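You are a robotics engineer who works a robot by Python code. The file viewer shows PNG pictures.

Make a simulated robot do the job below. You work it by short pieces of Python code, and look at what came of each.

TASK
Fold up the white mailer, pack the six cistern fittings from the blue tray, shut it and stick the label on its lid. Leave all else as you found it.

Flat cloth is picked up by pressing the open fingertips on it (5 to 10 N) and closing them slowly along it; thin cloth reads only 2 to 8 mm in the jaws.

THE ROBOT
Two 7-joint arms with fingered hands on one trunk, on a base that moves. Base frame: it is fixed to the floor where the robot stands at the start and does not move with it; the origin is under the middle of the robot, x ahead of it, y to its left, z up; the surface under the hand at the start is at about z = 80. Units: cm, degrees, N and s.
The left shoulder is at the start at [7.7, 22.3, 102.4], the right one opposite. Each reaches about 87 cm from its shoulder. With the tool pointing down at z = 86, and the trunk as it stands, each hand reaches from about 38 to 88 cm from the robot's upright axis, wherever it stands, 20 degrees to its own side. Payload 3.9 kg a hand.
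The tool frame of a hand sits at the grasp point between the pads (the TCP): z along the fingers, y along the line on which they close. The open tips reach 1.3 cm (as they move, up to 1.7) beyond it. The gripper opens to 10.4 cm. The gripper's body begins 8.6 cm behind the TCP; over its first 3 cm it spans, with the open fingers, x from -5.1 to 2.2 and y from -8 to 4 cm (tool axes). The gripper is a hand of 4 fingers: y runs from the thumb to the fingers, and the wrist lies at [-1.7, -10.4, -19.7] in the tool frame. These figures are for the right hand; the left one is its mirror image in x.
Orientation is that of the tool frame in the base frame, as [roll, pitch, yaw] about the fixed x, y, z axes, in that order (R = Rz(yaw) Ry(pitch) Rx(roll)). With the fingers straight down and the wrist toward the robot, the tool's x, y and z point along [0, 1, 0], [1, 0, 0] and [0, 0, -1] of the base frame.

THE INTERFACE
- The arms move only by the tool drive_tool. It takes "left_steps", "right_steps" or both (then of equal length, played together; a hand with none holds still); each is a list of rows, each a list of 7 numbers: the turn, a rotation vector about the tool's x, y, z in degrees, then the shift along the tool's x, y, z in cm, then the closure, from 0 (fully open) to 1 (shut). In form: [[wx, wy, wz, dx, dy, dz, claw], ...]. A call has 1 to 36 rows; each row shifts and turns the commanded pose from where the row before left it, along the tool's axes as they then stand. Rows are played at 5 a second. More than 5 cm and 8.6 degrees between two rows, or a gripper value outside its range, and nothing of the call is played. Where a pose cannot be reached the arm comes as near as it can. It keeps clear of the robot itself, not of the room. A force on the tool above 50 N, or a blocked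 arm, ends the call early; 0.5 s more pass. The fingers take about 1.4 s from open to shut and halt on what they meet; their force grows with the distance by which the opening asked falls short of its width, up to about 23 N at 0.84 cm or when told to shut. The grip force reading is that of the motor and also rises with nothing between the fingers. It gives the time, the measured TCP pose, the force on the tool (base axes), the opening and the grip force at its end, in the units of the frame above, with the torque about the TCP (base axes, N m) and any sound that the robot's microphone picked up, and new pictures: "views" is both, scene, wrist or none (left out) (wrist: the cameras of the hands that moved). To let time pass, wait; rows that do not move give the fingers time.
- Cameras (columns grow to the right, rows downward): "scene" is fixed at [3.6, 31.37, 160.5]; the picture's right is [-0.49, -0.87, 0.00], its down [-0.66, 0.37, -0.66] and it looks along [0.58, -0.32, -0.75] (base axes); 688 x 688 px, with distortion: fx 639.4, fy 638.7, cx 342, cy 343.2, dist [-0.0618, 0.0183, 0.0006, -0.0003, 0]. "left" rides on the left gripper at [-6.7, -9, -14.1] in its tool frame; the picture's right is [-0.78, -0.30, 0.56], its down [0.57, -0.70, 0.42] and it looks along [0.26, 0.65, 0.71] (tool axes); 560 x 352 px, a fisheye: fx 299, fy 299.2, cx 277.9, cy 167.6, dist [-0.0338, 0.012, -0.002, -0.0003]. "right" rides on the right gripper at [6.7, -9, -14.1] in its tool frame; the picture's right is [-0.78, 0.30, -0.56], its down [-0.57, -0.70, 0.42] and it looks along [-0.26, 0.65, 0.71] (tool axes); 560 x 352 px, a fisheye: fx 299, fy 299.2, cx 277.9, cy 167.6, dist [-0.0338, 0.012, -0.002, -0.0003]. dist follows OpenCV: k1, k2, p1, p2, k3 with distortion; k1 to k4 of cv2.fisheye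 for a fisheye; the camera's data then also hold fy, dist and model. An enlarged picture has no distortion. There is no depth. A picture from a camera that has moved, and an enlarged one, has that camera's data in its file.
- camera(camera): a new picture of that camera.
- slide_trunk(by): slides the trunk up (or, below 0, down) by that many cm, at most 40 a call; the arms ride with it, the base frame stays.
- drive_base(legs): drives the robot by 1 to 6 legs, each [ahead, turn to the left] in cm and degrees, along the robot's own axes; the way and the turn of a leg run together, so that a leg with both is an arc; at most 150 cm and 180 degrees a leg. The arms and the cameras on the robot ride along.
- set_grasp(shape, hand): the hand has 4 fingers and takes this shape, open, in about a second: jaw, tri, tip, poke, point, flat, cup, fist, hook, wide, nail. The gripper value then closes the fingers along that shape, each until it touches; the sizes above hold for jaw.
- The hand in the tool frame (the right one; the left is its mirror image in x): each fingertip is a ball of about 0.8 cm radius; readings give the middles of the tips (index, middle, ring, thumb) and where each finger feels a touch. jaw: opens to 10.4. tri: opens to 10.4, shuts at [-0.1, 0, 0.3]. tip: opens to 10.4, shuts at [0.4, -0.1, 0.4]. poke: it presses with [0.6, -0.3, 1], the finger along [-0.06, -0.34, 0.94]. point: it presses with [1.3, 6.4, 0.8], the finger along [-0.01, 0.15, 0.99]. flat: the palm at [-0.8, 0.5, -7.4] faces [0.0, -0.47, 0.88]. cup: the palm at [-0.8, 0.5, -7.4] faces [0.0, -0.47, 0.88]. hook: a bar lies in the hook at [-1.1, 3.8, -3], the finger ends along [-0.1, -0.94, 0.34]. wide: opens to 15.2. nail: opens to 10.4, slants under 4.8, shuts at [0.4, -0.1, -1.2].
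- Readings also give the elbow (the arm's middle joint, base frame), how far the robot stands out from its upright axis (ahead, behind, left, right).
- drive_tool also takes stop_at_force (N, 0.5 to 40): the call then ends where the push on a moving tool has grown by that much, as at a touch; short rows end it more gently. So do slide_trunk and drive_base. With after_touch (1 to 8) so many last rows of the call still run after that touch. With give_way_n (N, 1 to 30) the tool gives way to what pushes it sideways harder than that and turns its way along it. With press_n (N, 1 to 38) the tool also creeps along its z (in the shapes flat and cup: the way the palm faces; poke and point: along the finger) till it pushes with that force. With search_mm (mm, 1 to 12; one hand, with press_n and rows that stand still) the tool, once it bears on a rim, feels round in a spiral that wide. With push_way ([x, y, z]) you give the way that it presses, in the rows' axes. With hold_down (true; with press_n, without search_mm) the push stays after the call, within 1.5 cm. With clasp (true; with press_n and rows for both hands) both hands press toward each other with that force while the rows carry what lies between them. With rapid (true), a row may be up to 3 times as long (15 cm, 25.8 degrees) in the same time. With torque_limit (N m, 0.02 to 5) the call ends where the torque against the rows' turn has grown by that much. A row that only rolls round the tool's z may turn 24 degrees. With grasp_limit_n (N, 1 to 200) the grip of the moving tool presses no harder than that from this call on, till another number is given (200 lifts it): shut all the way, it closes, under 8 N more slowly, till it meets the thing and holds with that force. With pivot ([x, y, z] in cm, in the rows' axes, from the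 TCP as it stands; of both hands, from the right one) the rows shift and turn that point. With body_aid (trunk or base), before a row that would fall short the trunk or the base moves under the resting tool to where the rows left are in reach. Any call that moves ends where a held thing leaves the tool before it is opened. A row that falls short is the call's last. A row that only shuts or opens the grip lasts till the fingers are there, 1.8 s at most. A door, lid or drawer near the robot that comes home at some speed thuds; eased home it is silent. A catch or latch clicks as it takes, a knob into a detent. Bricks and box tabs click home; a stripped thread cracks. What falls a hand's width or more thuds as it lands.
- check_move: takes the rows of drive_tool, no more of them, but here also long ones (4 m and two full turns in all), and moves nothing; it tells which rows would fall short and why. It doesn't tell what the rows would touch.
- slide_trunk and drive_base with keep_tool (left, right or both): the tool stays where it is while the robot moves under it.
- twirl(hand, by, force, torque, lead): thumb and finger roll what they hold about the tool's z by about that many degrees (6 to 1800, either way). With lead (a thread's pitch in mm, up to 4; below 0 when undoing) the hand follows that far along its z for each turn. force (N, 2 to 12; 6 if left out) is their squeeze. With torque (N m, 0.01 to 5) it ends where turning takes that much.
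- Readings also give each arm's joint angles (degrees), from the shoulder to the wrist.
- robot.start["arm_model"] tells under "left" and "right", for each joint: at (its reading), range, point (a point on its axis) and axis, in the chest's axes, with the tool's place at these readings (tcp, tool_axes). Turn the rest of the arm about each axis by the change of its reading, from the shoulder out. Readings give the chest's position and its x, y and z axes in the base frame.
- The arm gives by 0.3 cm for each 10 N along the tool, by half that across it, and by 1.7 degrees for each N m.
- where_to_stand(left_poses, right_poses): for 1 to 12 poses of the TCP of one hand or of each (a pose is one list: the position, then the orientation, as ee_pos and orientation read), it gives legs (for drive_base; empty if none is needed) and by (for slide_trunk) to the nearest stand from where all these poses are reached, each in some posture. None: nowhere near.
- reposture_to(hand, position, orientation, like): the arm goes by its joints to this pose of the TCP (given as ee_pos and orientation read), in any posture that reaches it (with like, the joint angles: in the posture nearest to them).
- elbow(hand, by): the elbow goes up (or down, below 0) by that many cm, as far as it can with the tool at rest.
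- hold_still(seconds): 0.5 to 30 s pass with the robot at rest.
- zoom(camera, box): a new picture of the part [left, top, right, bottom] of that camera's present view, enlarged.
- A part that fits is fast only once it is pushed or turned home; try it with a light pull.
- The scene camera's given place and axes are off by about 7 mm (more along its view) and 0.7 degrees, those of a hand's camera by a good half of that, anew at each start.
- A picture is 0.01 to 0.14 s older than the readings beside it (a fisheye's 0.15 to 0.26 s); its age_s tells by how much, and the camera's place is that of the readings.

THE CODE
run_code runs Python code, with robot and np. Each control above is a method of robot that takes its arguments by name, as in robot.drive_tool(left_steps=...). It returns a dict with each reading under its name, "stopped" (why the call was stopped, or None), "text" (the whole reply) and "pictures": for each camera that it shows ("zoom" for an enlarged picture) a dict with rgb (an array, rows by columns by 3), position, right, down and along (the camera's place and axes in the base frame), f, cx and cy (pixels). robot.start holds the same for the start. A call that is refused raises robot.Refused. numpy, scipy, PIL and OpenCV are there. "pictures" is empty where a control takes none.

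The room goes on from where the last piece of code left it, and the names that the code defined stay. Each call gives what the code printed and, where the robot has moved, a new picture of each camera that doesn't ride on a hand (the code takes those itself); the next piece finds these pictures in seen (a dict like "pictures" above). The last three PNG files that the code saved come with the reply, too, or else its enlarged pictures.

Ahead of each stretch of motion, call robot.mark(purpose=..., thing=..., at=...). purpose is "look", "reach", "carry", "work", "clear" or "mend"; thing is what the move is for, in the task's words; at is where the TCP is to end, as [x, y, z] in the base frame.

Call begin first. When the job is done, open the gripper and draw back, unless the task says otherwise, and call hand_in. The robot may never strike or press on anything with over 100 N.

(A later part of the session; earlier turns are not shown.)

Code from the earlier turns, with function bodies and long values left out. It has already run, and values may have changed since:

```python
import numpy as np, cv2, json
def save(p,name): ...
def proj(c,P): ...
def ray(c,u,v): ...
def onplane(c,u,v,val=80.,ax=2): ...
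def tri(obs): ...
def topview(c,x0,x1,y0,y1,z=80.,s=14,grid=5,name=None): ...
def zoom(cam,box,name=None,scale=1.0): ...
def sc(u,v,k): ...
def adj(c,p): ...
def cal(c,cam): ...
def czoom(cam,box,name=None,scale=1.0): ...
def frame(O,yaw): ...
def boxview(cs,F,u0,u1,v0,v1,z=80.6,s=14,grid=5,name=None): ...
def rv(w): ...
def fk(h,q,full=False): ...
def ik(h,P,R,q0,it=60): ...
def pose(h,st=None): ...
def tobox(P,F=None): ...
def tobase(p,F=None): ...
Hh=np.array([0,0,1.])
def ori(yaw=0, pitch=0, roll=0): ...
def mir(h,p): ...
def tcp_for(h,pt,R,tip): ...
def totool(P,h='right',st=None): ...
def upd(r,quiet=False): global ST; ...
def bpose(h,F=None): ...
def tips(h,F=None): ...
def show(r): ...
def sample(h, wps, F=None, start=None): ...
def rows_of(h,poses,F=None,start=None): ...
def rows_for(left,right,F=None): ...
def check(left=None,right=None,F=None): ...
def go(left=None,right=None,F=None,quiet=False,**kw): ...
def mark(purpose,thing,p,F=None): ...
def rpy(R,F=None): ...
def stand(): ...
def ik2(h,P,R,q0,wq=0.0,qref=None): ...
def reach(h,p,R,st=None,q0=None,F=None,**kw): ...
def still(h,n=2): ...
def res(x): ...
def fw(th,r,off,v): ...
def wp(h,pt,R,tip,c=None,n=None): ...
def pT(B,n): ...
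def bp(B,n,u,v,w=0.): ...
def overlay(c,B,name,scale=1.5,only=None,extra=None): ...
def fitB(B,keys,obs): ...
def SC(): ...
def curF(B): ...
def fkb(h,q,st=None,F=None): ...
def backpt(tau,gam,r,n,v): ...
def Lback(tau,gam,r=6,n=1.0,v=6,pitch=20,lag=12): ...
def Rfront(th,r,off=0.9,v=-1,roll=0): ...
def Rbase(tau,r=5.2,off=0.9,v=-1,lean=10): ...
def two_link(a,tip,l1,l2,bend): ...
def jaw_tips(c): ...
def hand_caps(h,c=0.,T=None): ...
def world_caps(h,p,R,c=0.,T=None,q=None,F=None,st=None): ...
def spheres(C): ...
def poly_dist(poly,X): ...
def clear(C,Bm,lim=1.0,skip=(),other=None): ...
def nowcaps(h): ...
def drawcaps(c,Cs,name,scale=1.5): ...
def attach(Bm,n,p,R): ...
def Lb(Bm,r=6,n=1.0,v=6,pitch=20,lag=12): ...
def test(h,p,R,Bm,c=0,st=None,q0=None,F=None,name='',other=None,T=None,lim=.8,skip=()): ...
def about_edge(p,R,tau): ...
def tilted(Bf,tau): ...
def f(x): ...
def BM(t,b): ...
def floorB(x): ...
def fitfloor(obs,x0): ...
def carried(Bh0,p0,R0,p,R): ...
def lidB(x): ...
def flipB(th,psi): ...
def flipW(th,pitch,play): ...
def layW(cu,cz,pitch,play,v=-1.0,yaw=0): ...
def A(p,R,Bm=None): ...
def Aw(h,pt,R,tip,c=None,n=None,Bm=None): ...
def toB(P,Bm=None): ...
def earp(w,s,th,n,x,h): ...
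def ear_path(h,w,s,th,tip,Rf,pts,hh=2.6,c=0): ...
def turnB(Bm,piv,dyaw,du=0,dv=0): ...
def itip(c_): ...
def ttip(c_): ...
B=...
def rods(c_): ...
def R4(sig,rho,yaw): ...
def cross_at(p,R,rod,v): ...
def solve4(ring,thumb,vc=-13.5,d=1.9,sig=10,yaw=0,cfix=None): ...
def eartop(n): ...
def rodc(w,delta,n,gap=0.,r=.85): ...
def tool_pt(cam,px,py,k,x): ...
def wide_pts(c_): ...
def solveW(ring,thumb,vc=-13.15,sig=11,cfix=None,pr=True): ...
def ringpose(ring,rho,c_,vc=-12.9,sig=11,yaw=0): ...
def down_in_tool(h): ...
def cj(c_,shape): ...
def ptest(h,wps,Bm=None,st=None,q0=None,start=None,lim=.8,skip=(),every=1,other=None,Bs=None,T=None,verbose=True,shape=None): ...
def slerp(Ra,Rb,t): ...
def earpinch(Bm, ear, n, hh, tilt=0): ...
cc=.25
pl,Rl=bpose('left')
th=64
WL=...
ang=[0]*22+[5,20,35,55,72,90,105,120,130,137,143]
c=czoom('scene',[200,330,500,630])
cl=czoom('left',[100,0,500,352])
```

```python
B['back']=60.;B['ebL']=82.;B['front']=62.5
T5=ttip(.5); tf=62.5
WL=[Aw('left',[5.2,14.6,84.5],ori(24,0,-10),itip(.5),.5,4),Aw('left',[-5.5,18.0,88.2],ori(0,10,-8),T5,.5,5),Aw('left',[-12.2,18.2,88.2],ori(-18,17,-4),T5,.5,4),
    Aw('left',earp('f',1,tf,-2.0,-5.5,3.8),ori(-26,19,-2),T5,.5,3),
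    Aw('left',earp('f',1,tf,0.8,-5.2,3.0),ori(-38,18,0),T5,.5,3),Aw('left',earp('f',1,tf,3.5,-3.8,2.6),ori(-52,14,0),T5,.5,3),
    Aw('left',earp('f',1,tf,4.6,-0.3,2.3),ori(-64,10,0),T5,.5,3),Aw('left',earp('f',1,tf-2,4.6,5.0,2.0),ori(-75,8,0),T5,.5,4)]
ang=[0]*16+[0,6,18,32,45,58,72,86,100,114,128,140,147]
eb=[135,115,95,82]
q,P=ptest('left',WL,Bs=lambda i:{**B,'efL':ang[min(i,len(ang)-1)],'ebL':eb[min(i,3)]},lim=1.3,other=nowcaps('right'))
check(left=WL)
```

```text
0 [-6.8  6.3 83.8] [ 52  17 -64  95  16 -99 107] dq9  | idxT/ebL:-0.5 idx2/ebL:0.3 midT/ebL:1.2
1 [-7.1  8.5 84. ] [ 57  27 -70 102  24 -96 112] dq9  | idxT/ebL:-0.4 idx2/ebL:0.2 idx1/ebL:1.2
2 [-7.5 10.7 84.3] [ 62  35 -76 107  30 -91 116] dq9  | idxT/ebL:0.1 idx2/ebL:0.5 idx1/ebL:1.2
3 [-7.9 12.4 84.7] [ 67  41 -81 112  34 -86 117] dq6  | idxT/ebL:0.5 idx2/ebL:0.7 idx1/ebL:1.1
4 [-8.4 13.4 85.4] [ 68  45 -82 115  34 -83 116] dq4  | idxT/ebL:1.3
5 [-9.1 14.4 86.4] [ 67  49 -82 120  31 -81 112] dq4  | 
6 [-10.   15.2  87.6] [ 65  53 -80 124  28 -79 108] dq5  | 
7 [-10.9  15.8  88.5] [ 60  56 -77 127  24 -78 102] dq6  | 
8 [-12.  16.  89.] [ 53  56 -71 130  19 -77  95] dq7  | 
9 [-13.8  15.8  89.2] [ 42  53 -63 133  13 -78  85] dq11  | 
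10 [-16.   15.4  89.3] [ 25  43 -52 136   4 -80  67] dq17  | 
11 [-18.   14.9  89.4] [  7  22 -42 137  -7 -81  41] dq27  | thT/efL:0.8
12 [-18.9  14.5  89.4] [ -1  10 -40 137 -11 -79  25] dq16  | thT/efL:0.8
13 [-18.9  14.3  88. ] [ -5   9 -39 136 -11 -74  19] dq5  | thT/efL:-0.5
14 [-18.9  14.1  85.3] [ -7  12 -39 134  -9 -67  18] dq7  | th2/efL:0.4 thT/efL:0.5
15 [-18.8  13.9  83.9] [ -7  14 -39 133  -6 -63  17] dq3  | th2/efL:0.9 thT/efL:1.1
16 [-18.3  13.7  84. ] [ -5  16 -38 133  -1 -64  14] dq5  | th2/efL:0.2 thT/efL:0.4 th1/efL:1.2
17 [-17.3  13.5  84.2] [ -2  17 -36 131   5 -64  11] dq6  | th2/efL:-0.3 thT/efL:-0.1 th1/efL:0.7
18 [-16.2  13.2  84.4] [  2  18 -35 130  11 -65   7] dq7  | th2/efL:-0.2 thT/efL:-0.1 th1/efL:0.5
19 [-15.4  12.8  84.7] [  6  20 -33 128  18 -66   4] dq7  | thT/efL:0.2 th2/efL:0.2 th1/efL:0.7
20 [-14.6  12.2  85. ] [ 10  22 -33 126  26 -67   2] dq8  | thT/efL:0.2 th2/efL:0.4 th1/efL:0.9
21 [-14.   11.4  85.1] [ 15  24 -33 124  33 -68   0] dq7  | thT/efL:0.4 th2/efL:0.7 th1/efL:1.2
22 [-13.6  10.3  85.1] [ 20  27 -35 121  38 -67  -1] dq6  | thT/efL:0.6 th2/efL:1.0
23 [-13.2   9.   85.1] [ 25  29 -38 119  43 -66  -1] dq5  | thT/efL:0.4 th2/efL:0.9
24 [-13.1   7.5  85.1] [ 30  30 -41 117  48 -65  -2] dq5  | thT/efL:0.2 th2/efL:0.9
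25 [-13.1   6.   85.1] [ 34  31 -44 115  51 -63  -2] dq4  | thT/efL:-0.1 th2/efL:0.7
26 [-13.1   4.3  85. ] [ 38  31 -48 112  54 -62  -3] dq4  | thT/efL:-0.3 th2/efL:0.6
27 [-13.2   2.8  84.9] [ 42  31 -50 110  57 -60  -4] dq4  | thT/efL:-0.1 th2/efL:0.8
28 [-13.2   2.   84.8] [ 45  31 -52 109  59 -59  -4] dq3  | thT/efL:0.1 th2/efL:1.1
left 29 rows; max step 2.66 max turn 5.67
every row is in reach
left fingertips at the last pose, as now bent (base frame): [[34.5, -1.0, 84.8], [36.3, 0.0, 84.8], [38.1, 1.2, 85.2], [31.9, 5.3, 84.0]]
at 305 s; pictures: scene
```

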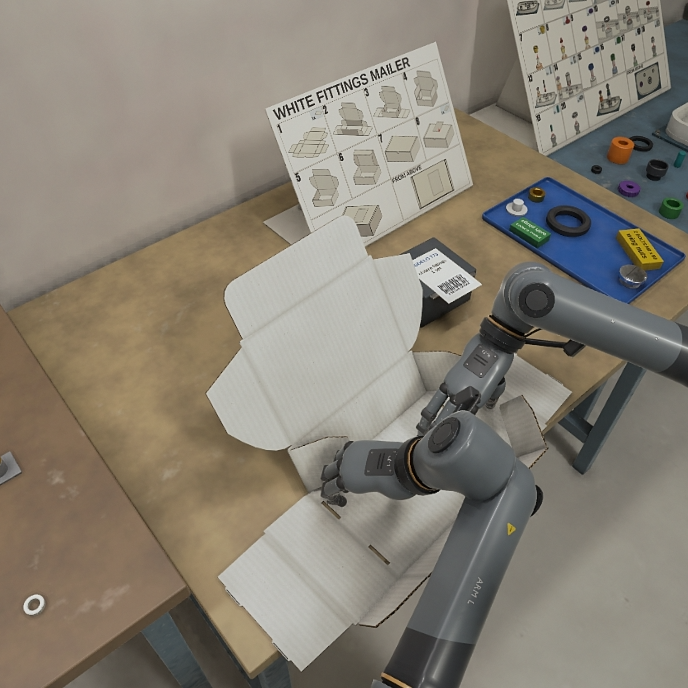

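```python
WL[1]=Aw('left',[-5.5,18.0,88.4],ori(0,10,-8),T5,.5,5)
WL[2]=Aw('left',[-13.6,18.2,88.2],ori(-18,17,-4),T5,.5,4)
WL[3]=Aw('left',earp('f',1,tf,-2.6,-5.5,4.6),ori(-26,19,-2),T5,.5,3)
q,P=ptest('left',WL[:4],lim=1.0,other=nowcaps('right'))
mark('work','white mailer: fold the left front ear in',WL[-1][0])
r=go(left=WL)
c=czoom('scene',[200,350,540,688]); overlay(c,{**B,'efL':146},'z.png',1.4)
cl=czoom('left',[100,0,500,352]); overlay(cl,{**B,'efL':146},'l.png',1.3)
cr=czoom('right',[60,0,460,352]); overlay(cr,{**B,'efL':146},'r.png',1.3)
print(toB(tips('left')))
```

```text
0 [-6.8  6.3 83.8] [ 52  18 -64  96  17 -99 107] dq10  | ring2/ebL:-1.0 ring1/ebL:-0.7 ringT/ebL:-0.7 mid1/ebL:0.1 mid2/ebL:0.2 midT/ebL:1.0
1 [-7.1  8.5 84. ] [ 58  27 -71 102  25 -95 113] dq10  | mid2/ebL:-1.0 midT/ebL:-0.9 mid1/ebL:-0.6 idx1/ebL:-0.0 idx2/ebL:0.1 ringT/ebL:0.4 idxT/ebL:0.7 ring2/ebL:0.8
2 [-7.5 10.7 84.3] [ 64  36 -77 108  32 -90 117] dq9  | idxT/ebL:-0.9 idx2/ebL:-0.7 idx1/ebL:-0.3 midT/ebL:0.8
3 [-7.9 12.4 84.7] [ 68  41 -82 112  34 -85 118] dq6  | idxT/ebL:0.5 idx2/ebL:0.7
4 [-8.4 13.4 85.4] [ 69  46 -83 115  34 -83 116] dq4  | 
5 [-9.1 14.4 86.5] [ 68  49 -82 120  32 -81 113] dq4  | 
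6 [-9.9 15.2 87.7] [ 65  53 -80 124  28 -79 108] dq5  | 
7 [-10.9  15.8  88.7] [ 61  56 -77 127  24 -78 102] dq6  | 
8 [-12.   16.   89.2] [ 54  56 -71 130  19 -77  95] dq7  | 
9 [-14.   15.8  89.3] [ 41  53 -63 134  13 -79  84] dq12  | 
10 [-16.8  15.3  89.4] [ 22  40 -50 136   2 -82  64] dq20  | 
11 [-19.2  14.8  89.4] [  3  17 -42 138 -11 -81  35] dq29  | thT/efL:1.0
12 [-20.3  14.4  89.4] [ -5   7 -41 139 -14 -78  21] dq14  | 
13 [-20.2  14.2  88.2] [ -8   7 -40 138 -12 -74  16] dq5  | thT/efL:0.7
14 [-19.9  14.   85.9] [ -9  10 -40 136  -9 -68  15] dq6  | 
15 [-19.7  13.8  84.3] [-10  13 -40 134  -8 -64  15] dq4  | 
t 311.3 stopped: None
  left jaw tcp [-13.23   2.02  84.65] F [-0.1  0.4  0.4] w 5.08 gf 0.0 q [ 69  45 -80 111  69 -35  10]
  right wide tcp [ -7.47 -13.31  81.28] F [-2.1  0.4 14.6] w 9.79 gf 0.8 q [ 30  55 -24  93  97 -82 -65]
  * left_touch [None, None, None, [-0.64, -3.14, 0.6]]
  * right_still pressing with 16
  * right_touch [None, [-1.03, 6.16, 1.1], None, [0.0, -6.06, 0.68]]
  * left joints allow a turn about the tool's z of [180.0, -160.0]
[[-4.63750416  0.83356964 84.73647582]
 [-2.67076447  1.22180421 84.71179963]
 [-0.64759501  1.93399197 85.09044716]
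 [-5.45094782  7.41482231 83.89914511]]
at 311 s; pictures: scene, z.png, l.png, r.png
```

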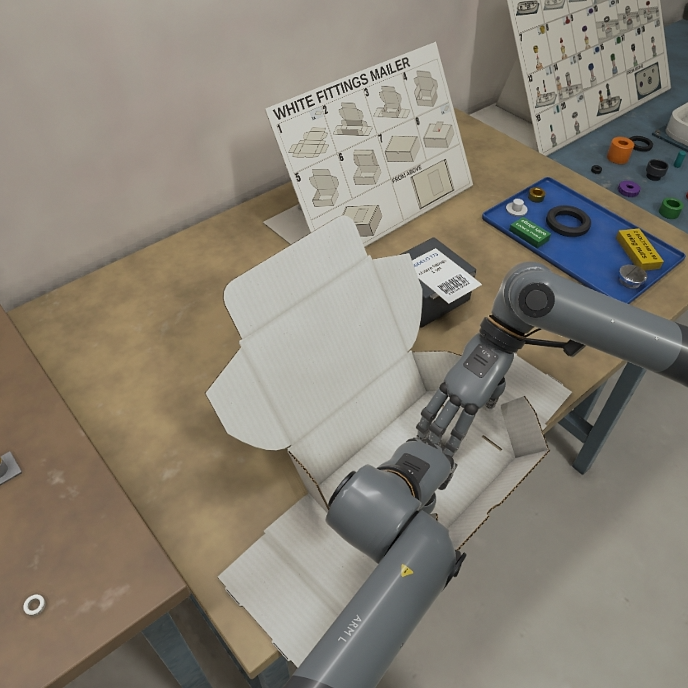

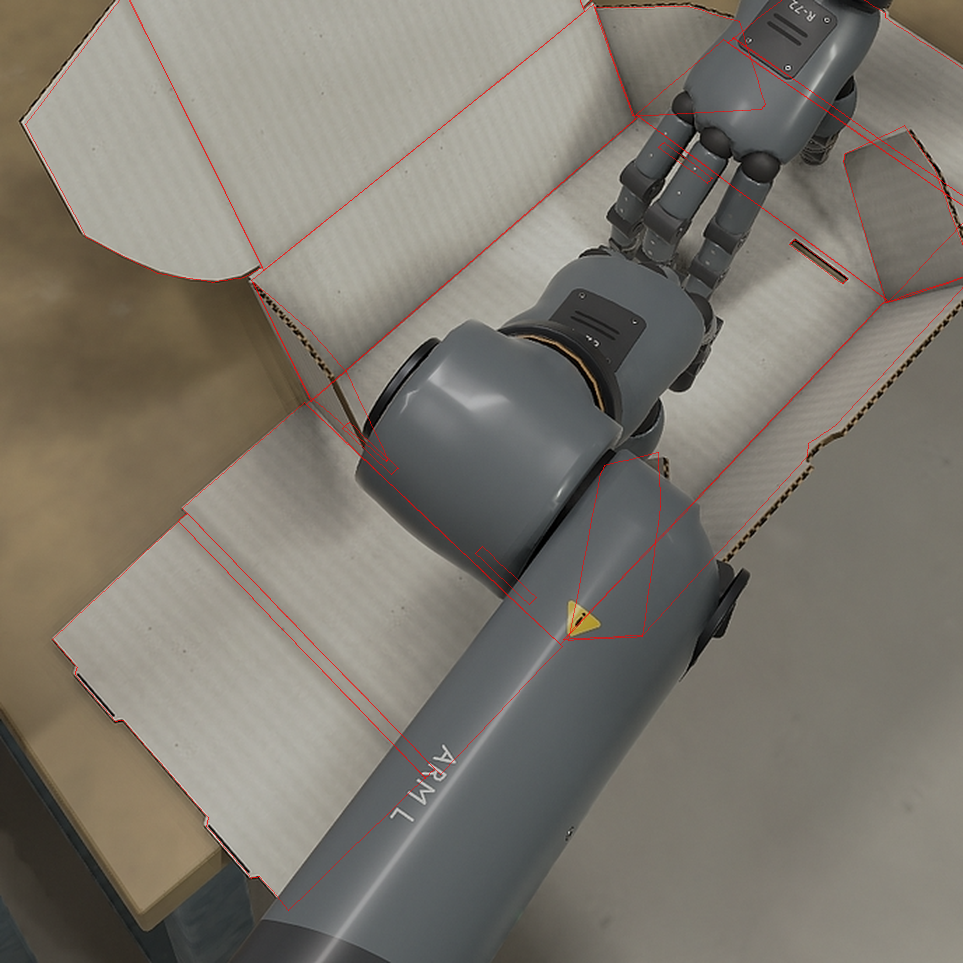

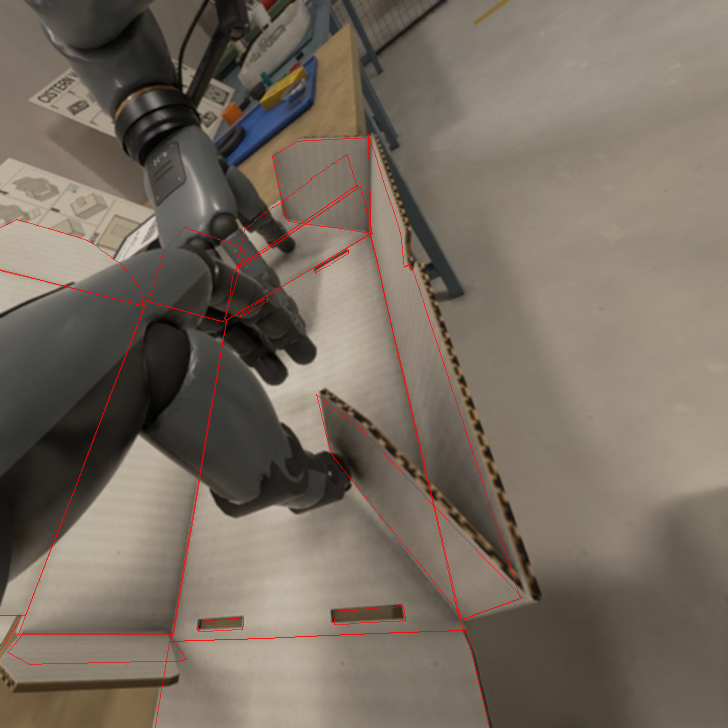

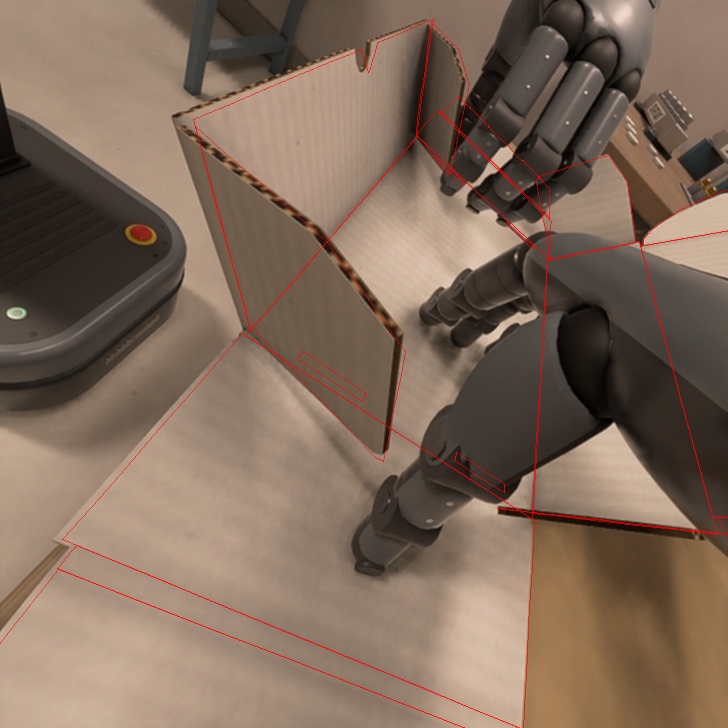

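```python
B['efL']=81.;B['ebL']=78.;B['front']=61.
def wallB(Bm,s,phi,beta): return {**Bm,'side'+s:phi,'strip'+s:beta/2,'in'+s:beta/2}
def wallpt(s,phi,beta,u,rho,off):
    b=wallB({**B,'u':0,'v':0,'yaw':0},s,phi,beta); k=1 if s=='L' else -1
    return bp(b,'in'+s,u,k*(21.25+rho),-off)
I0=itip(0)
WS=[Aw('left',earp('f',1,61,5.0,-2.6,2.6),ori(-70,9,0),T5,.5,4),Aw('left',[-4.5,12.5,91.2],ori(-55,18,0),itip(.4),.4,4),Aw('left',[-9.5,21,88],ori(-28,34,0),itip(.1),.1,6),
    Aw('left',[-10.2,22.6,79.6],ori(-9,45,0),I0,0,5),Aw('left',[-6.5,22.6,78.45],ori(-8,46,0),I0,0,3)]
ef=[130,110,92,81]
q,P=ptest('left',WS,Bs=lambda i:{**B,'efL':ef[min(i,3)]},lim=1.5,other=nowcaps('right'))
check(left=WS)
WR=[Aw('left',wallpt('L',18,0,-5.9,2.0,1.4),ori(-16,46,0),I0,0,3),Aw('left',wallpt('L',40,8,-4.6,3.0,1.1),ori(-44,46,0),I0,0,5),
    Aw('left',wallpt('L',66,20,-3.0,3.8,.95),ori(-70,46,0),I0,0,5),Aw('left',wallpt('L',90,32,-2.4,4.3,.95),ori(-88,46,0),I0,0,4),
    Aw('left',wallpt('L',92,50,-2.3,4.5,.95),ori(-90,46,0),itip(.22),.22,3),Aw('left',wallpt('L',92,62,-2.2,4.6,.95),ori(-90,46,0),itip(.4),.4,3)]
ph=np.interp(np.arange(23),[0,2,7,12,16,19,22],[5,18,40,66,90,92,92]); be=np.interp(np.arange(23),[0,2,7,12,16,19,22],[0,0,8,20,32,50,62])
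q2,P2=ptest('left',WR,Bs=lambda i:wallB(B,'L',ph[i],be[i]),lim=1.2,other=nowcaps('right'),q0=q,start=WS[-1][:2])
```

```text
0 [-13.3   3.4  84.8] [ 66  47 -77 112  68 -37   8] dq3  | thT/efL:-0.7 th2/efL:0.2 th1/efL:1.4
1 [-13.3   5.6  85. ] [ 63  50 -74 115  68 -38   7] dq3  | thT/efL:-0.7 th2/efL:0.2 th1/efL:1.2
2 [-13.4   7.9  85.2] [ 60  53 -71 117  69 -39   5] dq3  | thT/efL:0.1 th2/efL:0.7 th1/efL:1.5
3 [-13.5   9.7  85.6] [ 56  56 -68 119  68 -40   5] dq3  | thT/efL:0.9 th2/efL:1.3
4 [-13.8  10.8  86.5] [ 52  58 -64 122  66 -40   8] dq4  | 
5 [-14.2  11.8  88.1] [ 47  60 -58 126  60 -42  12] dq6  | 
6 [-14.9  12.7  89.7] [ 38  60 -51 130  54 -44  17] dq8  | 
7 [-15.6  13.8  90.3] [ 28  57 -43 134  47 -47  18] dq10  | idxT/efL:1.4
8 [-16.6  15.1  90.1] [ 18  52 -36 137  39 -50  18] dq11  | idxT/efL:1.1
9 [-18.1  16.6  89.5] [  9  53 -34 140  30 -47  21] dq9  | 
10 [-19.8  18.2  88.7] [ 16  75 -51 141   2 -30  59] dq38  | 
11 [-21.4  19.7  87.6] [ 17  82 -59 140 -25 -28  88] dq29  | 
12 [-22.7  20.7  86.4] [ 11  82 -58 139 -40 -31  99] dq14  | 
13 [-23.5  21.1  85.2] [  1  77 -54 138 -47 -35  99] dq9  | 
14 [-23.9  21.2  83.6] [ -8  68 -50 135 -55 -37  97] dq9  | 
15 [-24.3  21.2  81.3] [-14  59 -49 130 -65 -38 100] dq11  | 
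16 [-24.6  21.2  78.9] [-15  54 -50 124 -75 -41 106] dq10  | 
17 [-24.8  21.2  76.8] [-14  51 -53 119 -81 -46 112] dq6  | midT/inL:0.8 ringT/inL:0.9 idxT/inL:1.2
18 [-24.8  21.2  75.6] [-12  50 -56 116 -84 -49 114] dq3  | ringT/inL:0.9 midT/inL:1.0 idxT/inL:1.2
19 [-24.   21.3  75. ] [-10  50 -56 113 -83 -50 116] dq2  | ringT/inL:0.3 midT/inL:0.5 idxT/inL:0.7 idxT/sideL:1.4
20 [-22.3  21.4  74.6] [ -8  48 -56 111 -83 -49 116] dq3  | ringT/inL:-0.1 midT/inL:0.0 mid2/inL:0.2 idxT/inL:0.3 ring2/inL:0.3 idx2/inL:0.7 idxT/sideL:1.4
21 [-21.1  21.5  74.4] [ -7  47 -55 109 -82 -49 116] dq2  | ring2/inL:-0.6 mid2/inL:-0.5 ringT/inL:-0.4 midT/inL:-0.3 idx2/inL:-0.1 idxT/inL:0.0 midT/table:0.8 idxT/table:1.0 ringT/table:1.0 idx2/sideL:1.3 idxT/sideL:1.4
left 22 rows; max step 2.48 max turn 5.57
every row is in reach
left fingertips at the last pose, as now bent (base frame): [[24.9, 19.4, 76.5], [24.7, 21.5, 76.6], [24.1, 23.6, 76.9], [20.1, 19.8, 71.8]]
0 [-20.9  21.8  75.3] [ -7  49 -54 111 -82 -46 116] dq2  | mid2/inL:0.2 ring2/inL:0.2 ringT/inL:0.5 midT/inL:0.5 idx2/inL:0.5 idxT/inL:0.6
1 [-20.7  22.3  76.6] [ -7  52 -52 113 -81 -43 117] dq4  | mid2/inL:-0.4 idx2/inL:-0.3 ring2/inL:-0.1 idxT/inL:-0.1 midT/inL:-0.0 ringT/inL:0.3 midT/table:0.8 ring1/inL:0.8 ringT/table:0.8 mid1/inL:0.9 idxT/table:1.1
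2 [-20.3  22.7  78. ] [ -8  56 -50 115 -81 -38 119] dq5  | idx2/inL:-0.3 mid2/inL:-0.3 idxT/inL:-0.2 midT/inL:0.2 ring2/inL:0.2 mid1/inL:0.4 ring1/inL:0.6 ringT/inL:0.8
3 [-19.9  22.9  79. ] [ -7  59 -47 116 -83 -32 124] dq6  | idx2/inL:-0.4 idxT/inL:-0.2 mid2/inL:-0.2 mid1/inL:0.0 midT/inL:0.4 ring2/inL:0.7 ring1/inL:0.7 idx1/inL:1.0 ringT/inL:1.2
4 [-19.4  23.1  80.1] [ -4  64 -45 116 -88 -27 133] dq9  | idx2/inL:-0.4 idxT/inL:-0.1 mid1/inL:-0.1 mid2/inL:-0.0 midT/inL:0.7 idx1/inL:0.7
5 [-18.8  23.3  81.1] [  7  73 -53 116 -93 -27 148] dq14  | idx2/inL:-0.1 idxT/inL:0.1 mid1/inL:0.4 idx1/inL:0.4 mid2/inL:0.5 midT/inL:1.0
6 [-18.2  23.4  82.1] [ 28  81 -72 115 -97 -32 162] dq21  | idxT/inL:0.1 idx2/inL:0.2 idx1/inL:0.5 mid1/inL:1.0 mid2/inL:1.1
7 [-17.5  23.4  83. ] [  78   78 -127  112  -91  -49  171] dq54  | idxT/inL:0.2 idx2/inL:0.5 idx1/inL:1.1
8 [-16.8  23.2  84. ] [  85   75 -133  112  -90  -50  171] dq7 SHORT 0.5 4.2 | idxT/inL:0.4 idx2/inL:1.0
9 [-16.   22.6  85.1] [  90   73 -136  112  -90  -50  171] dq5 SHORT 1.0 7.8 | idxT/inL:0.3
10 [-15.2  21.7  86.1] [  94   71 -138  111  -90  -50  171] dq4 SHORT 1.4 11.2 | idxT/inL:0.2
11 [-14.4  20.7  86.9] [  97   68 -140  111  -90  -51  171] dq3 SHORT 1.8 14.5 | idxT/inL:0.0 midT/inL:1.0
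12 [-13.6  19.7  87.5] [  99   65 -141  109  -90  -52  171] dq3 SHORT 2.2 17.6 | idxT/inL:0.0 midT/inL:0.8
13 [-12.8  18.4  87.9] [ 102   61 -142  108  -90  -53  171] dq4 SHORT 2.6 20.7 | idxT/inL:0.1 midT/inL:0.6
14 [-12.1  16.7  88.3] [ 103   56 -143  106  -90  -55  171] dq4 SHORT 3.0 23.9 | idxT/inL:-0.1 midT/inL:0.2 ringT/inL:0.9
15 [-11.4  15.   88.5] [ 105   53 -143  104  -90  -56  171] dq4 SHORT 3.3 26.4 | idxT/inL:-0.2 midT/inL:-0.1 ringT/inL:0.4
16 [-11.   13.6  88.6] [ 105   51 -142  103  -90  -55  171] dq2 SHORT 3.4 27.7 | idxT/inL:0.1 midT/inL:0.1 ringT/inL:0.5
17 [-10.8  12.5  88.7] [ 104   50 -141  102  -90  -54  171] dq2 SHORT 3.5 28.0 | midT/inL:-0.1 idxT/inL:-0.1 ringT/inL:0.3
18 [-10.7  11.6  88.8] [ 103   50 -139  102  -90  -53  171] dq2 SHORT 3.5 28.1 | midT/inL:-0.1 idxT/inL:-0.1 ringT/inL:0.3
19 [-10.6  10.9  88.8] [ 103   50 -137  102  -90  -51  171] dq2 SHORT 3.4 28.0 | midT/inL:0.0 idxT/inL:0.1 ringT/inL:0.4
20 [-10.6  10.3  88.8] [ 102   50 -135  102  -90  -50  171] dq2 SHORT 3.4 27.8 | midT/inL:-0.1 idxT/inL:-0.0 ringT/inL:0.3 thT/efL:0.9
21 [-10.5   9.8  88.8] [ 101   50 -134  102  -90  -48  171] dq1 SHORT 3.3 27.6 | midT/inL:-0.1 idxT/inL:-0.1 ringT/inL:0.3 thT/efL:0.5 thT/sideL:1.0
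22 [-10.5   9.5  88.8] [ 101   50 -133  102  -90  -47  171] dq1 SHORT 3.3 27.5 | midT/inL:0.0 idxT/inL:0.1 thT/efL:0.3 ringT/inL:0.4 thT/sideL:0.5
at 311 s; pictures: scene
```

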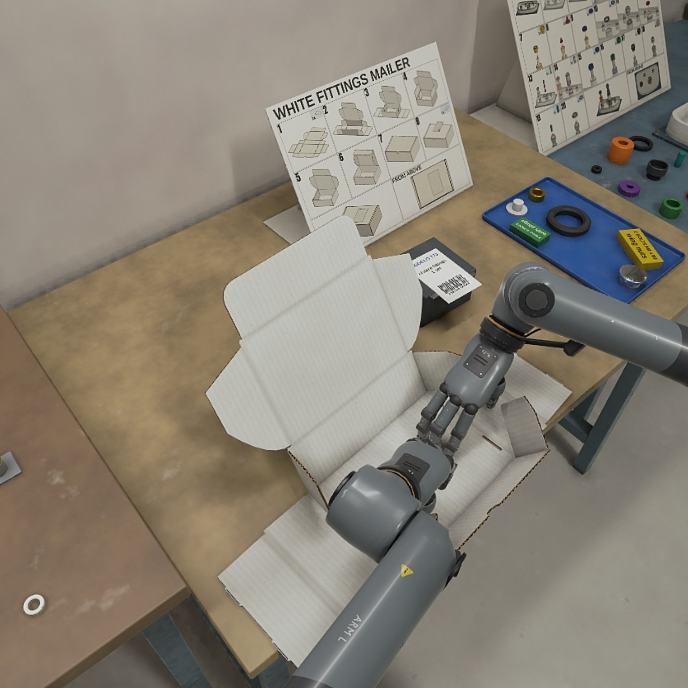

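```python
RT=jaw_tips(0)[2]
WS=[Aw('left',earp('f',1,61,5.0,-2.6,2.6),ori(-72,9,0),T5,.5,4),Aw('left',[-4.0,12.5,91.4],ori(-68,20,0),itip(.4),.4,4),Aw('left',[-6.5,24,88],ori(-60,36,0),jaw_tips(.1)[2],.1,5),
    Aw('left',[-9.6,29.0,79.6],ori(-52,46,0),RT,0,5),Aw('left',[-5.9,27.3,78.45],ori(-52,47,0),RT,0,3)]
q,P=ptest('left',WS,Bs=lambda i:{**B,'efL':ef[min(i,3)]},lim=1.5,other=nowcaps('right'))
WR=[Aw('left',wallpt('L',14,0,-5.3,5.6,1.4),ori(-53,47,0),RT,0,3),Aw('left',wallpt('L',40,8,-4.6,4.0,1.1),ori(-60,46,0),I0,0,4),
    Aw('left',wallpt('L',66,20,-3.0,4.1,.95),ori(-75,46,0),I0,0,4),Aw('left',wallpt('L',90,32,-2.4,4.3,.95),ori(-88,46,0),I0,0,4),
    Aw('left',wallpt('L',92,50,-2.3,4.5,.95),ori(-90,46,0),itip(.22),.22,3),Aw('left',wallpt('L',92,62,-2.2,4.6,.95),ori(-90,46,0),itip(.4),.4,3)]
ph=np.interp(np.arange(23),[0,2,6,10,14,17,20],[5,14,40,66,90,92,92]); be=np.interp(np.arange(23),[0,2,6,10,14,17,20],[0,0,8,20,32,50,62])
q2,P2=ptest('left',WR,Bs=lambda i:wallB(B,'L',ph[i],be[i]),lim=1.2,other=nowcaps('right'),q0=q,start=WS[-1][:2])
def lcheck(h,wps):
    rows=rows_of(h,[(w[0],w[1],w[2]) for w in wps]); r=robot.check_move(**{h+'_steps':rows}); print(r['text'])
check(left=WS); lcheck('left',WS+WR)
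```

```text
0 [-13.3   3.4  84.8] [ 66  47 -77 112  68 -37   8] dq3  | thT/efL:-0.8 th2/efL:0.2 th1/efL:1.4
1 [-13.4   5.5  85. ] [ 63  50 -74 115  69 -38   6] dq3  | thT/efL:-0.7 th2/efL:0.1 th1/efL:1.2
2 [-13.5   7.8  85.2] [ 60  53 -71 117  70 -39   3] dq3  | thT/efL:0.0 th2/efL:0.6 th1/efL:1.4
3 [-13.6   9.6  85.6] [ 57  56 -68 119  72 -39   2] dq3  | thT/efL:0.9 th2/efL:1.3
4 [-13.7  10.8  86.6] [ 54  58 -64 121  72 -40   0] dq4  | 
5 [-13.8  11.9  88.2] [ 50  61 -59 123  73 -39  -1] dq5  | 
6 [-14.   12.9  89.7] [ 45  62 -53 125  74 -39  -3] dq6  | 
7 [-14.2  14.1  90.4] [ 38  63 -46 127  75 -38  -5] dq7  | 
8 [-15.1  15.7  90. ] [ 28  62 -38 129  75 -38 -10] dq10  | idxT/efL:1.2
9 [-16.8  17.7  89.1] [ 15  60 -28 132  76 -38 -16] dq13  | 
10 [-18.9  19.8  87.8] [  1  56 -19 135  78 -39 -25] dq13  | 
11 [-20.8  21.7  86.3] [-10  50 -11 136  82 -41 -35] dq11  | 
12 [-22.3  23.1  84.8] [-17  44  -6 136  85 -43 -45] dq9  | 
13 [-23.3  24.2  83. ] [-22  39  -3 135  89 -44 -53] dq9  | 
14 [-24.2  25.2  80.7] [-26  35  -2 132  94 -44 -63] dq9  | 
15 [-25.   26.   78.4] [-29  30   0 129  98 -46 -71] dq9  | 
16 [-25.6  26.6  76.5] [-30  25   2 126 101 -49 -78] dq7  | ringT/inL:0.7
17 [-25.8  26.8  75.3] [-31  22   3 123 101 -51 -81] dq3  | ringT/inL:0.9
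18 [-24.9  26.5  74.7] [-29  20   2 121 101 -52 -82] dq2  | ringT/inL:0.5 ring2/inL:1.4
19 [-23.1  25.8  74.3] [-26  19   1 119  99 -51 -81] dq3  | ring2/inL:-0.2 ringT/inL:-0.2 midT/inL:0.9 mid2/inL:1.1
20 [-21.9  25.4  74.1] [-23  19   0 117  99 -50 -81] dq2  | ring2/inL:-0.4 ringT/inL:-0.3 mid2/inL:0.2 midT/inL:0.3 ringT/table:0.8 ring1/inL:1.1 mid1/inL:1.4 idxT/inL:1.5
0 [-21.8  25.3  74.9] [-23  20   0 118  98 -50 -79] dq2  | ring2/inL:0.3 ringT/inL:0.7 mid2/inL:0.9 ring1/inL:0.9
1 [-21.6  25.2  76.3] [-23  21   0 120  97 -50 -77] dq3  | ring2/inL:-0.2 ringT/inL:0.1 mid2/inL:0.2 midT/inL:0.4 ringT/table:0.8 ring1/inL:0.9 mid1/inL:1.0
2 [-21.3  25.   77.8] [-23  22   0 122  96 -49 -74] dq3  | mid2/inL:-0.4 ring2/inL:-0.3 midT/inL:-0.2 ringT/inL:-0.1 idxT/inL:0.3 mid1/inL:0.8 ring1/inL:0.9 idx2/inL:1.2
3 [-20.5  24.9  79.2] [-21  23   0 123  95 -50 -70] dq3  | mid2/inL:-0.3 idxT/inL:-0.1 midT/inL:0.0 mid1/inL:0.2 ring2/inL:0.3 ringT/inL:0.5 idx2/inL:0.6
4 [-19.2  24.9  80.8] [-17  24   0 123  94 -51 -67] dq4  | idxT/inL:-0.2 idx2/inL:-0.2 mid2/inL:0.2 mid1/inL:0.3 midT/inL:0.4 ring2/inL:0.9 idx1/inL:1.0 ringT/inL:1.1
5 [-17.7  24.8  82.4] [-13  25   0 122  94 -53 -63] dq4  | idxT/inL:-0.1 idx2/inL:0.2 midT/inL:0.7 mid2/inL:0.7 idx1/inL:0.7 mid1/inL:1.1
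6 [-16.4  24.7  83.8] [ -9  26   0 120  95 -55 -61] dq4  | idxT/inL:0.2 idx2/inL:0.8 midT/inL:1.1
7 [-15.5  24.1  85. ] [ -6  27   0 119  96 -57 -60] dq4  | idxT/inL:0.5
8 [-14.7  22.8  86.2] [ -1  27  -1 117  97 -60 -59] dq4  | idxT/inL:0.3 midT/inL:1.2
9 [-13.9  21.3  87.2] [  3  27  -2 114  98 -63 -59] dq5  | idxT/inL:0.1 midT/inL:0.8
10 [-13.2  19.7  87.8] [  8  27  -4 111 100 -65 -59] dq4  | idxT/inL:0.1 midT/inL:0.6
11 [-12.5  18.2  88.1] [ 12  27  -6 108 101 -67 -60] dq4  | idxT/inL:-0.0 midT/inL:0.4 ringT/inL:1.1
12 [-11.9  16.5  88.4] [ 16  27  -8 104 103 -69 -62] dq4  | idxT/inL:-0.2 midT/inL:0.0 ringT/inL:0.6
13 [-11.4  14.9  88.5] [ 20  26 -10 100 104 -70 -63] dq4  | idxT/inL:-0.3 midT/inL:-0.2 ringT/inL:0.4
14 [-11.   13.6  88.6] [ 22  25 -12  98 105 -71 -63] dq2  | idxT/inL:0.1 midT/inL:0.1 ringT/inL:0.5
15 [-10.8  12.5  88.7] [ 23  25 -13  97 105 -70 -64] dq1  | midT/inL:-0.1 idxT/inL:-0.1 ringT/inL:0.3
16 [-10.7  11.6  88.8] [ 24  24 -14  96 105 -70 -64] dq1  | midT/inL:-0.1 idxT/inL:-0.1 ringT/inL:0.3
17 [-10.6  10.9  88.8] [ 25  24 -15  96 104 -70 -64] dq1  | midT/inL:0.0 idxT/inL:0.1 ringT/inL:0.4
18 [-10.6  10.3  88.8] [ 25  23 -15  96 104 -69 -63] dq1  | midT/inL:-0.1 idxT/inL:-0.0 ringT/inL:0.3 thT/efL:0.9
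19 [-10.5   9.8  88.8] [ 25  23 -16  96 104 -69 -63] dq1  | midT/inL:-0.1 idxT/inL:-0.1 ringT/inL:0.3 thT/efL:0.5 thT/sideL:1.0
20 [-10.5   9.5  88.8] [ 26  23 -16  96 103 -68 -63] dq0  | midT/inL:0.0 idxT/inL:0.0 thT/efL:0.3 ringT/inL:0.4 thT/sideL:0.5
left 21 rows; max step 3.23 max turn 3.84
every row is in reach
left fingertips at the last pose, as now bent (base frame): [[22.2, 21.4, 76.3], [23.5, 23.1, 76.3], [24.5, 25.0, 76.6], [19.0, 25.0, 71.4]]
every row is in reach
left fingertips at the last pose, as now bent (base frame): [[34.7, 7.5, 91.0], [36.7, 8.0, 91.0], [38.7, 8.9, 91.3], [34.3, 12.3, 86.2]]
at 311 s; pictures: scene
```

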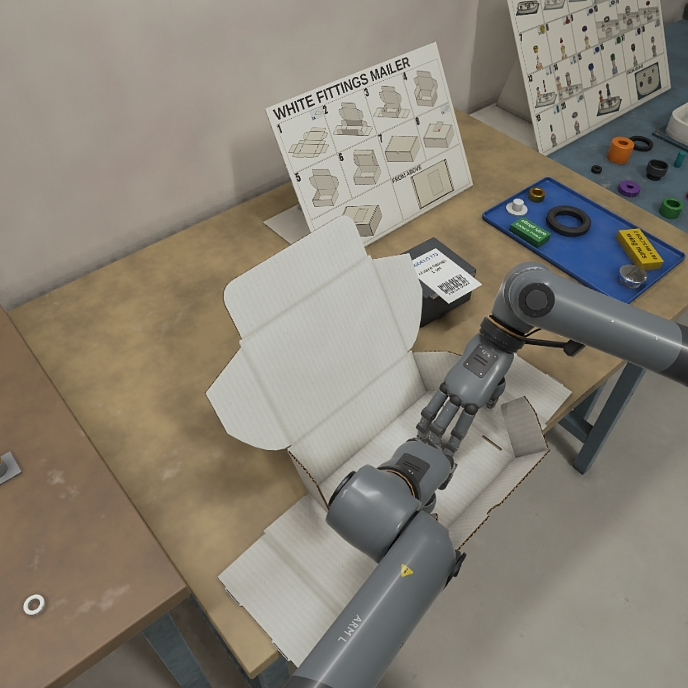

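```python
mark('reach','white mailer: left side wall',WS[-1][0])
r=go(left=WS)
c=czoom('scene',[190,350,528,688]); overlay(c,B,'z.png',1.4)
cl=czoom('left',[100,0,500,352]); overlay(cl,B,'l.png',1.3)
print(np.round(toB(tips('left')),2))
```

```text
t 316.6 stopped: None
  left jaw tcp [-22.04  25.43  73.88] F [ 0.3 -0.8  0.2] w 10.32 gf 0.1 q [ 23  78 -81 119  63  37 -15]
  right wide tcp [ -7.44 -13.31  81.26] F [-1.2 -0.4 14.7] w 10.06 gf 0.3 q [ 30  55 -23  93  97 -82 -65]
  * left_touch [None, None, [3.5, 6.62, -3.3], None]
  * right_still pressing with 16
  * right_touch [None, [-1.04, 6.32, 1.1], None, [0.03, -6.13, 0.67]]
  * left joints allow a turn about the tool's z of [240.0, -80.0]
[[ -9.75  24.49  77.92]
 [ -7.75  25.67  77.98]
 [ -5.98  27.37  78.29]
 [-13.74  31.53  69.4 ]]
at 317 s; pictures: scene, z.png, l.png
```

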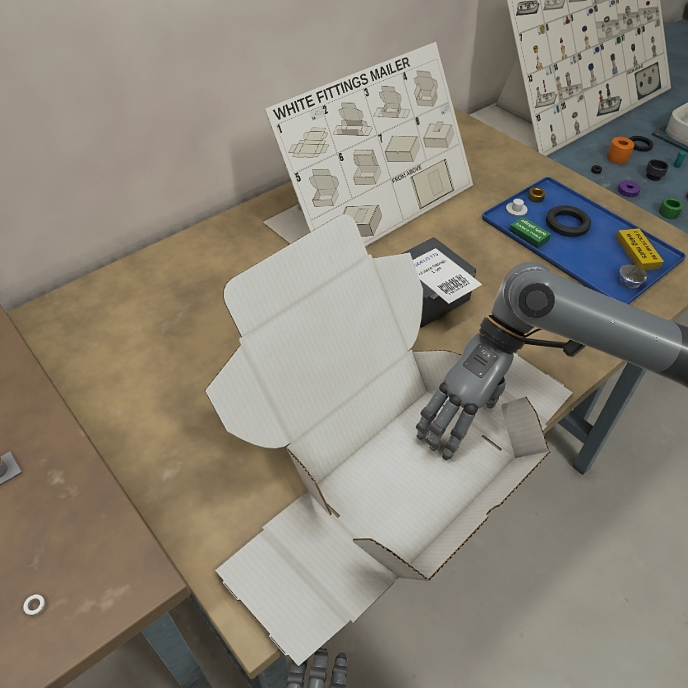

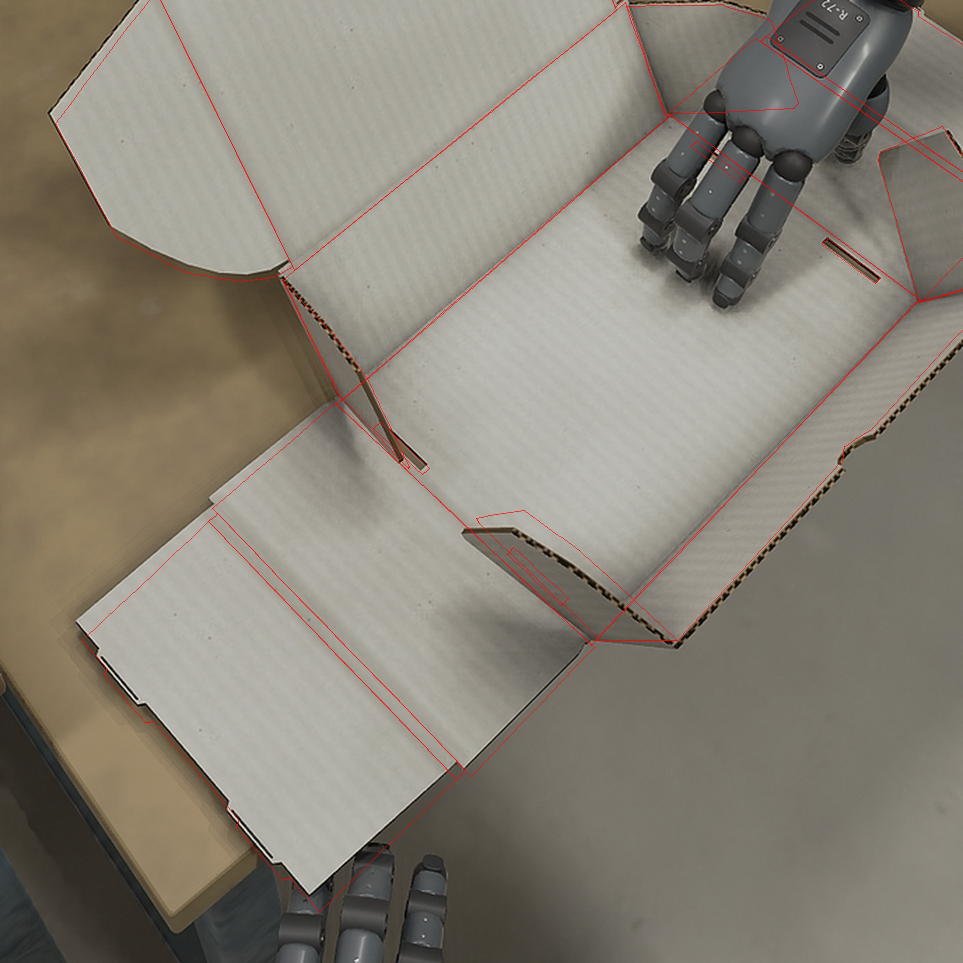

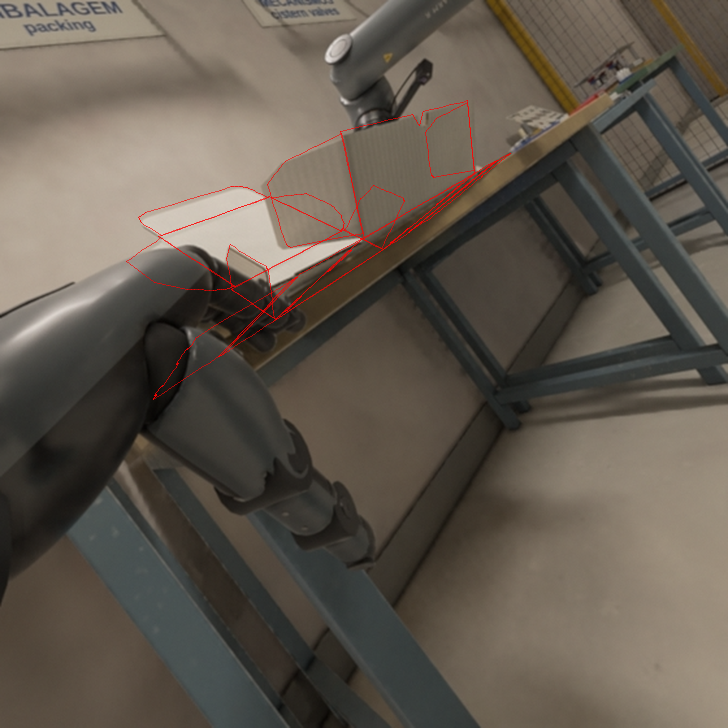

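```python
B['efL']=76.
WR[0]=Aw('left',wallpt('L',14,0,-4.8,5.4,1.5),ori(-53,47,0),RT,0,3)
a,n=rows_for(WR,None); rr=robot.check_move(left_steps=a['left']); print(rr['text'])
if 'every row is in reach' in rr['text']:
    mark('work','white mailer: raise the left side wall',WR[3][0])
    r=go(left=WR[:4])
    Bw=wallB(B,'L',90,32)
    c=czoom('scene',[190,330,528,668]); overlay(c,Bw,'z.png',1.4)
    cl=czoom('left',[100,0,500,352]); overlay(cl,Bw,'l.png',1.3)
    cr=czoom('right',[100,0,400,250]); overlay(cr,Bw,'r.png',1.3)
    print(np.round(toB(tips('left')),2))
```

```text
every row is in reach
left fingertips at the last pose, as now bent (base frame): [[35.0, 5.8, 92.8], [37.3, 6.1, 93.0], [39.6, 7.1, 93.2], [33.9, 14.1, 84.6]]
t 320.1 stopped: None
  left jaw tcp [-11.13  13.38  88.89] F [-0.2  1.5  0.8] w 10.36 gf 0.2 q [ 67  61 -98  94  22  46  46]
  right wide tcp [ -7.35 -13.53  81.39] F [ 1.7 -3.1 16.3] w 9.33 gf 3.1 q [ 30  55 -24  92  97 -82 -65]
  * left_touch [None, [0.76, 6.08, 1.24], None, None]
  * right_still pressing with 16
  * right_touch [[1.15, 4.84, 1.22], [-0.97, 6.02, 1.27], None, [0.14, -6.0, 0.9]]
  * left joints allow a turn about the tool's z of [360.0, -200.0]
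[[-2.55 11.07 93.05]
 [-0.13 11.13 92.85]
 [ 2.21 11.38 93.2 ]
 [-1.64 19.52 84.52]]
at 320 s; pictures: scene, z.png, l.png, r.png
```

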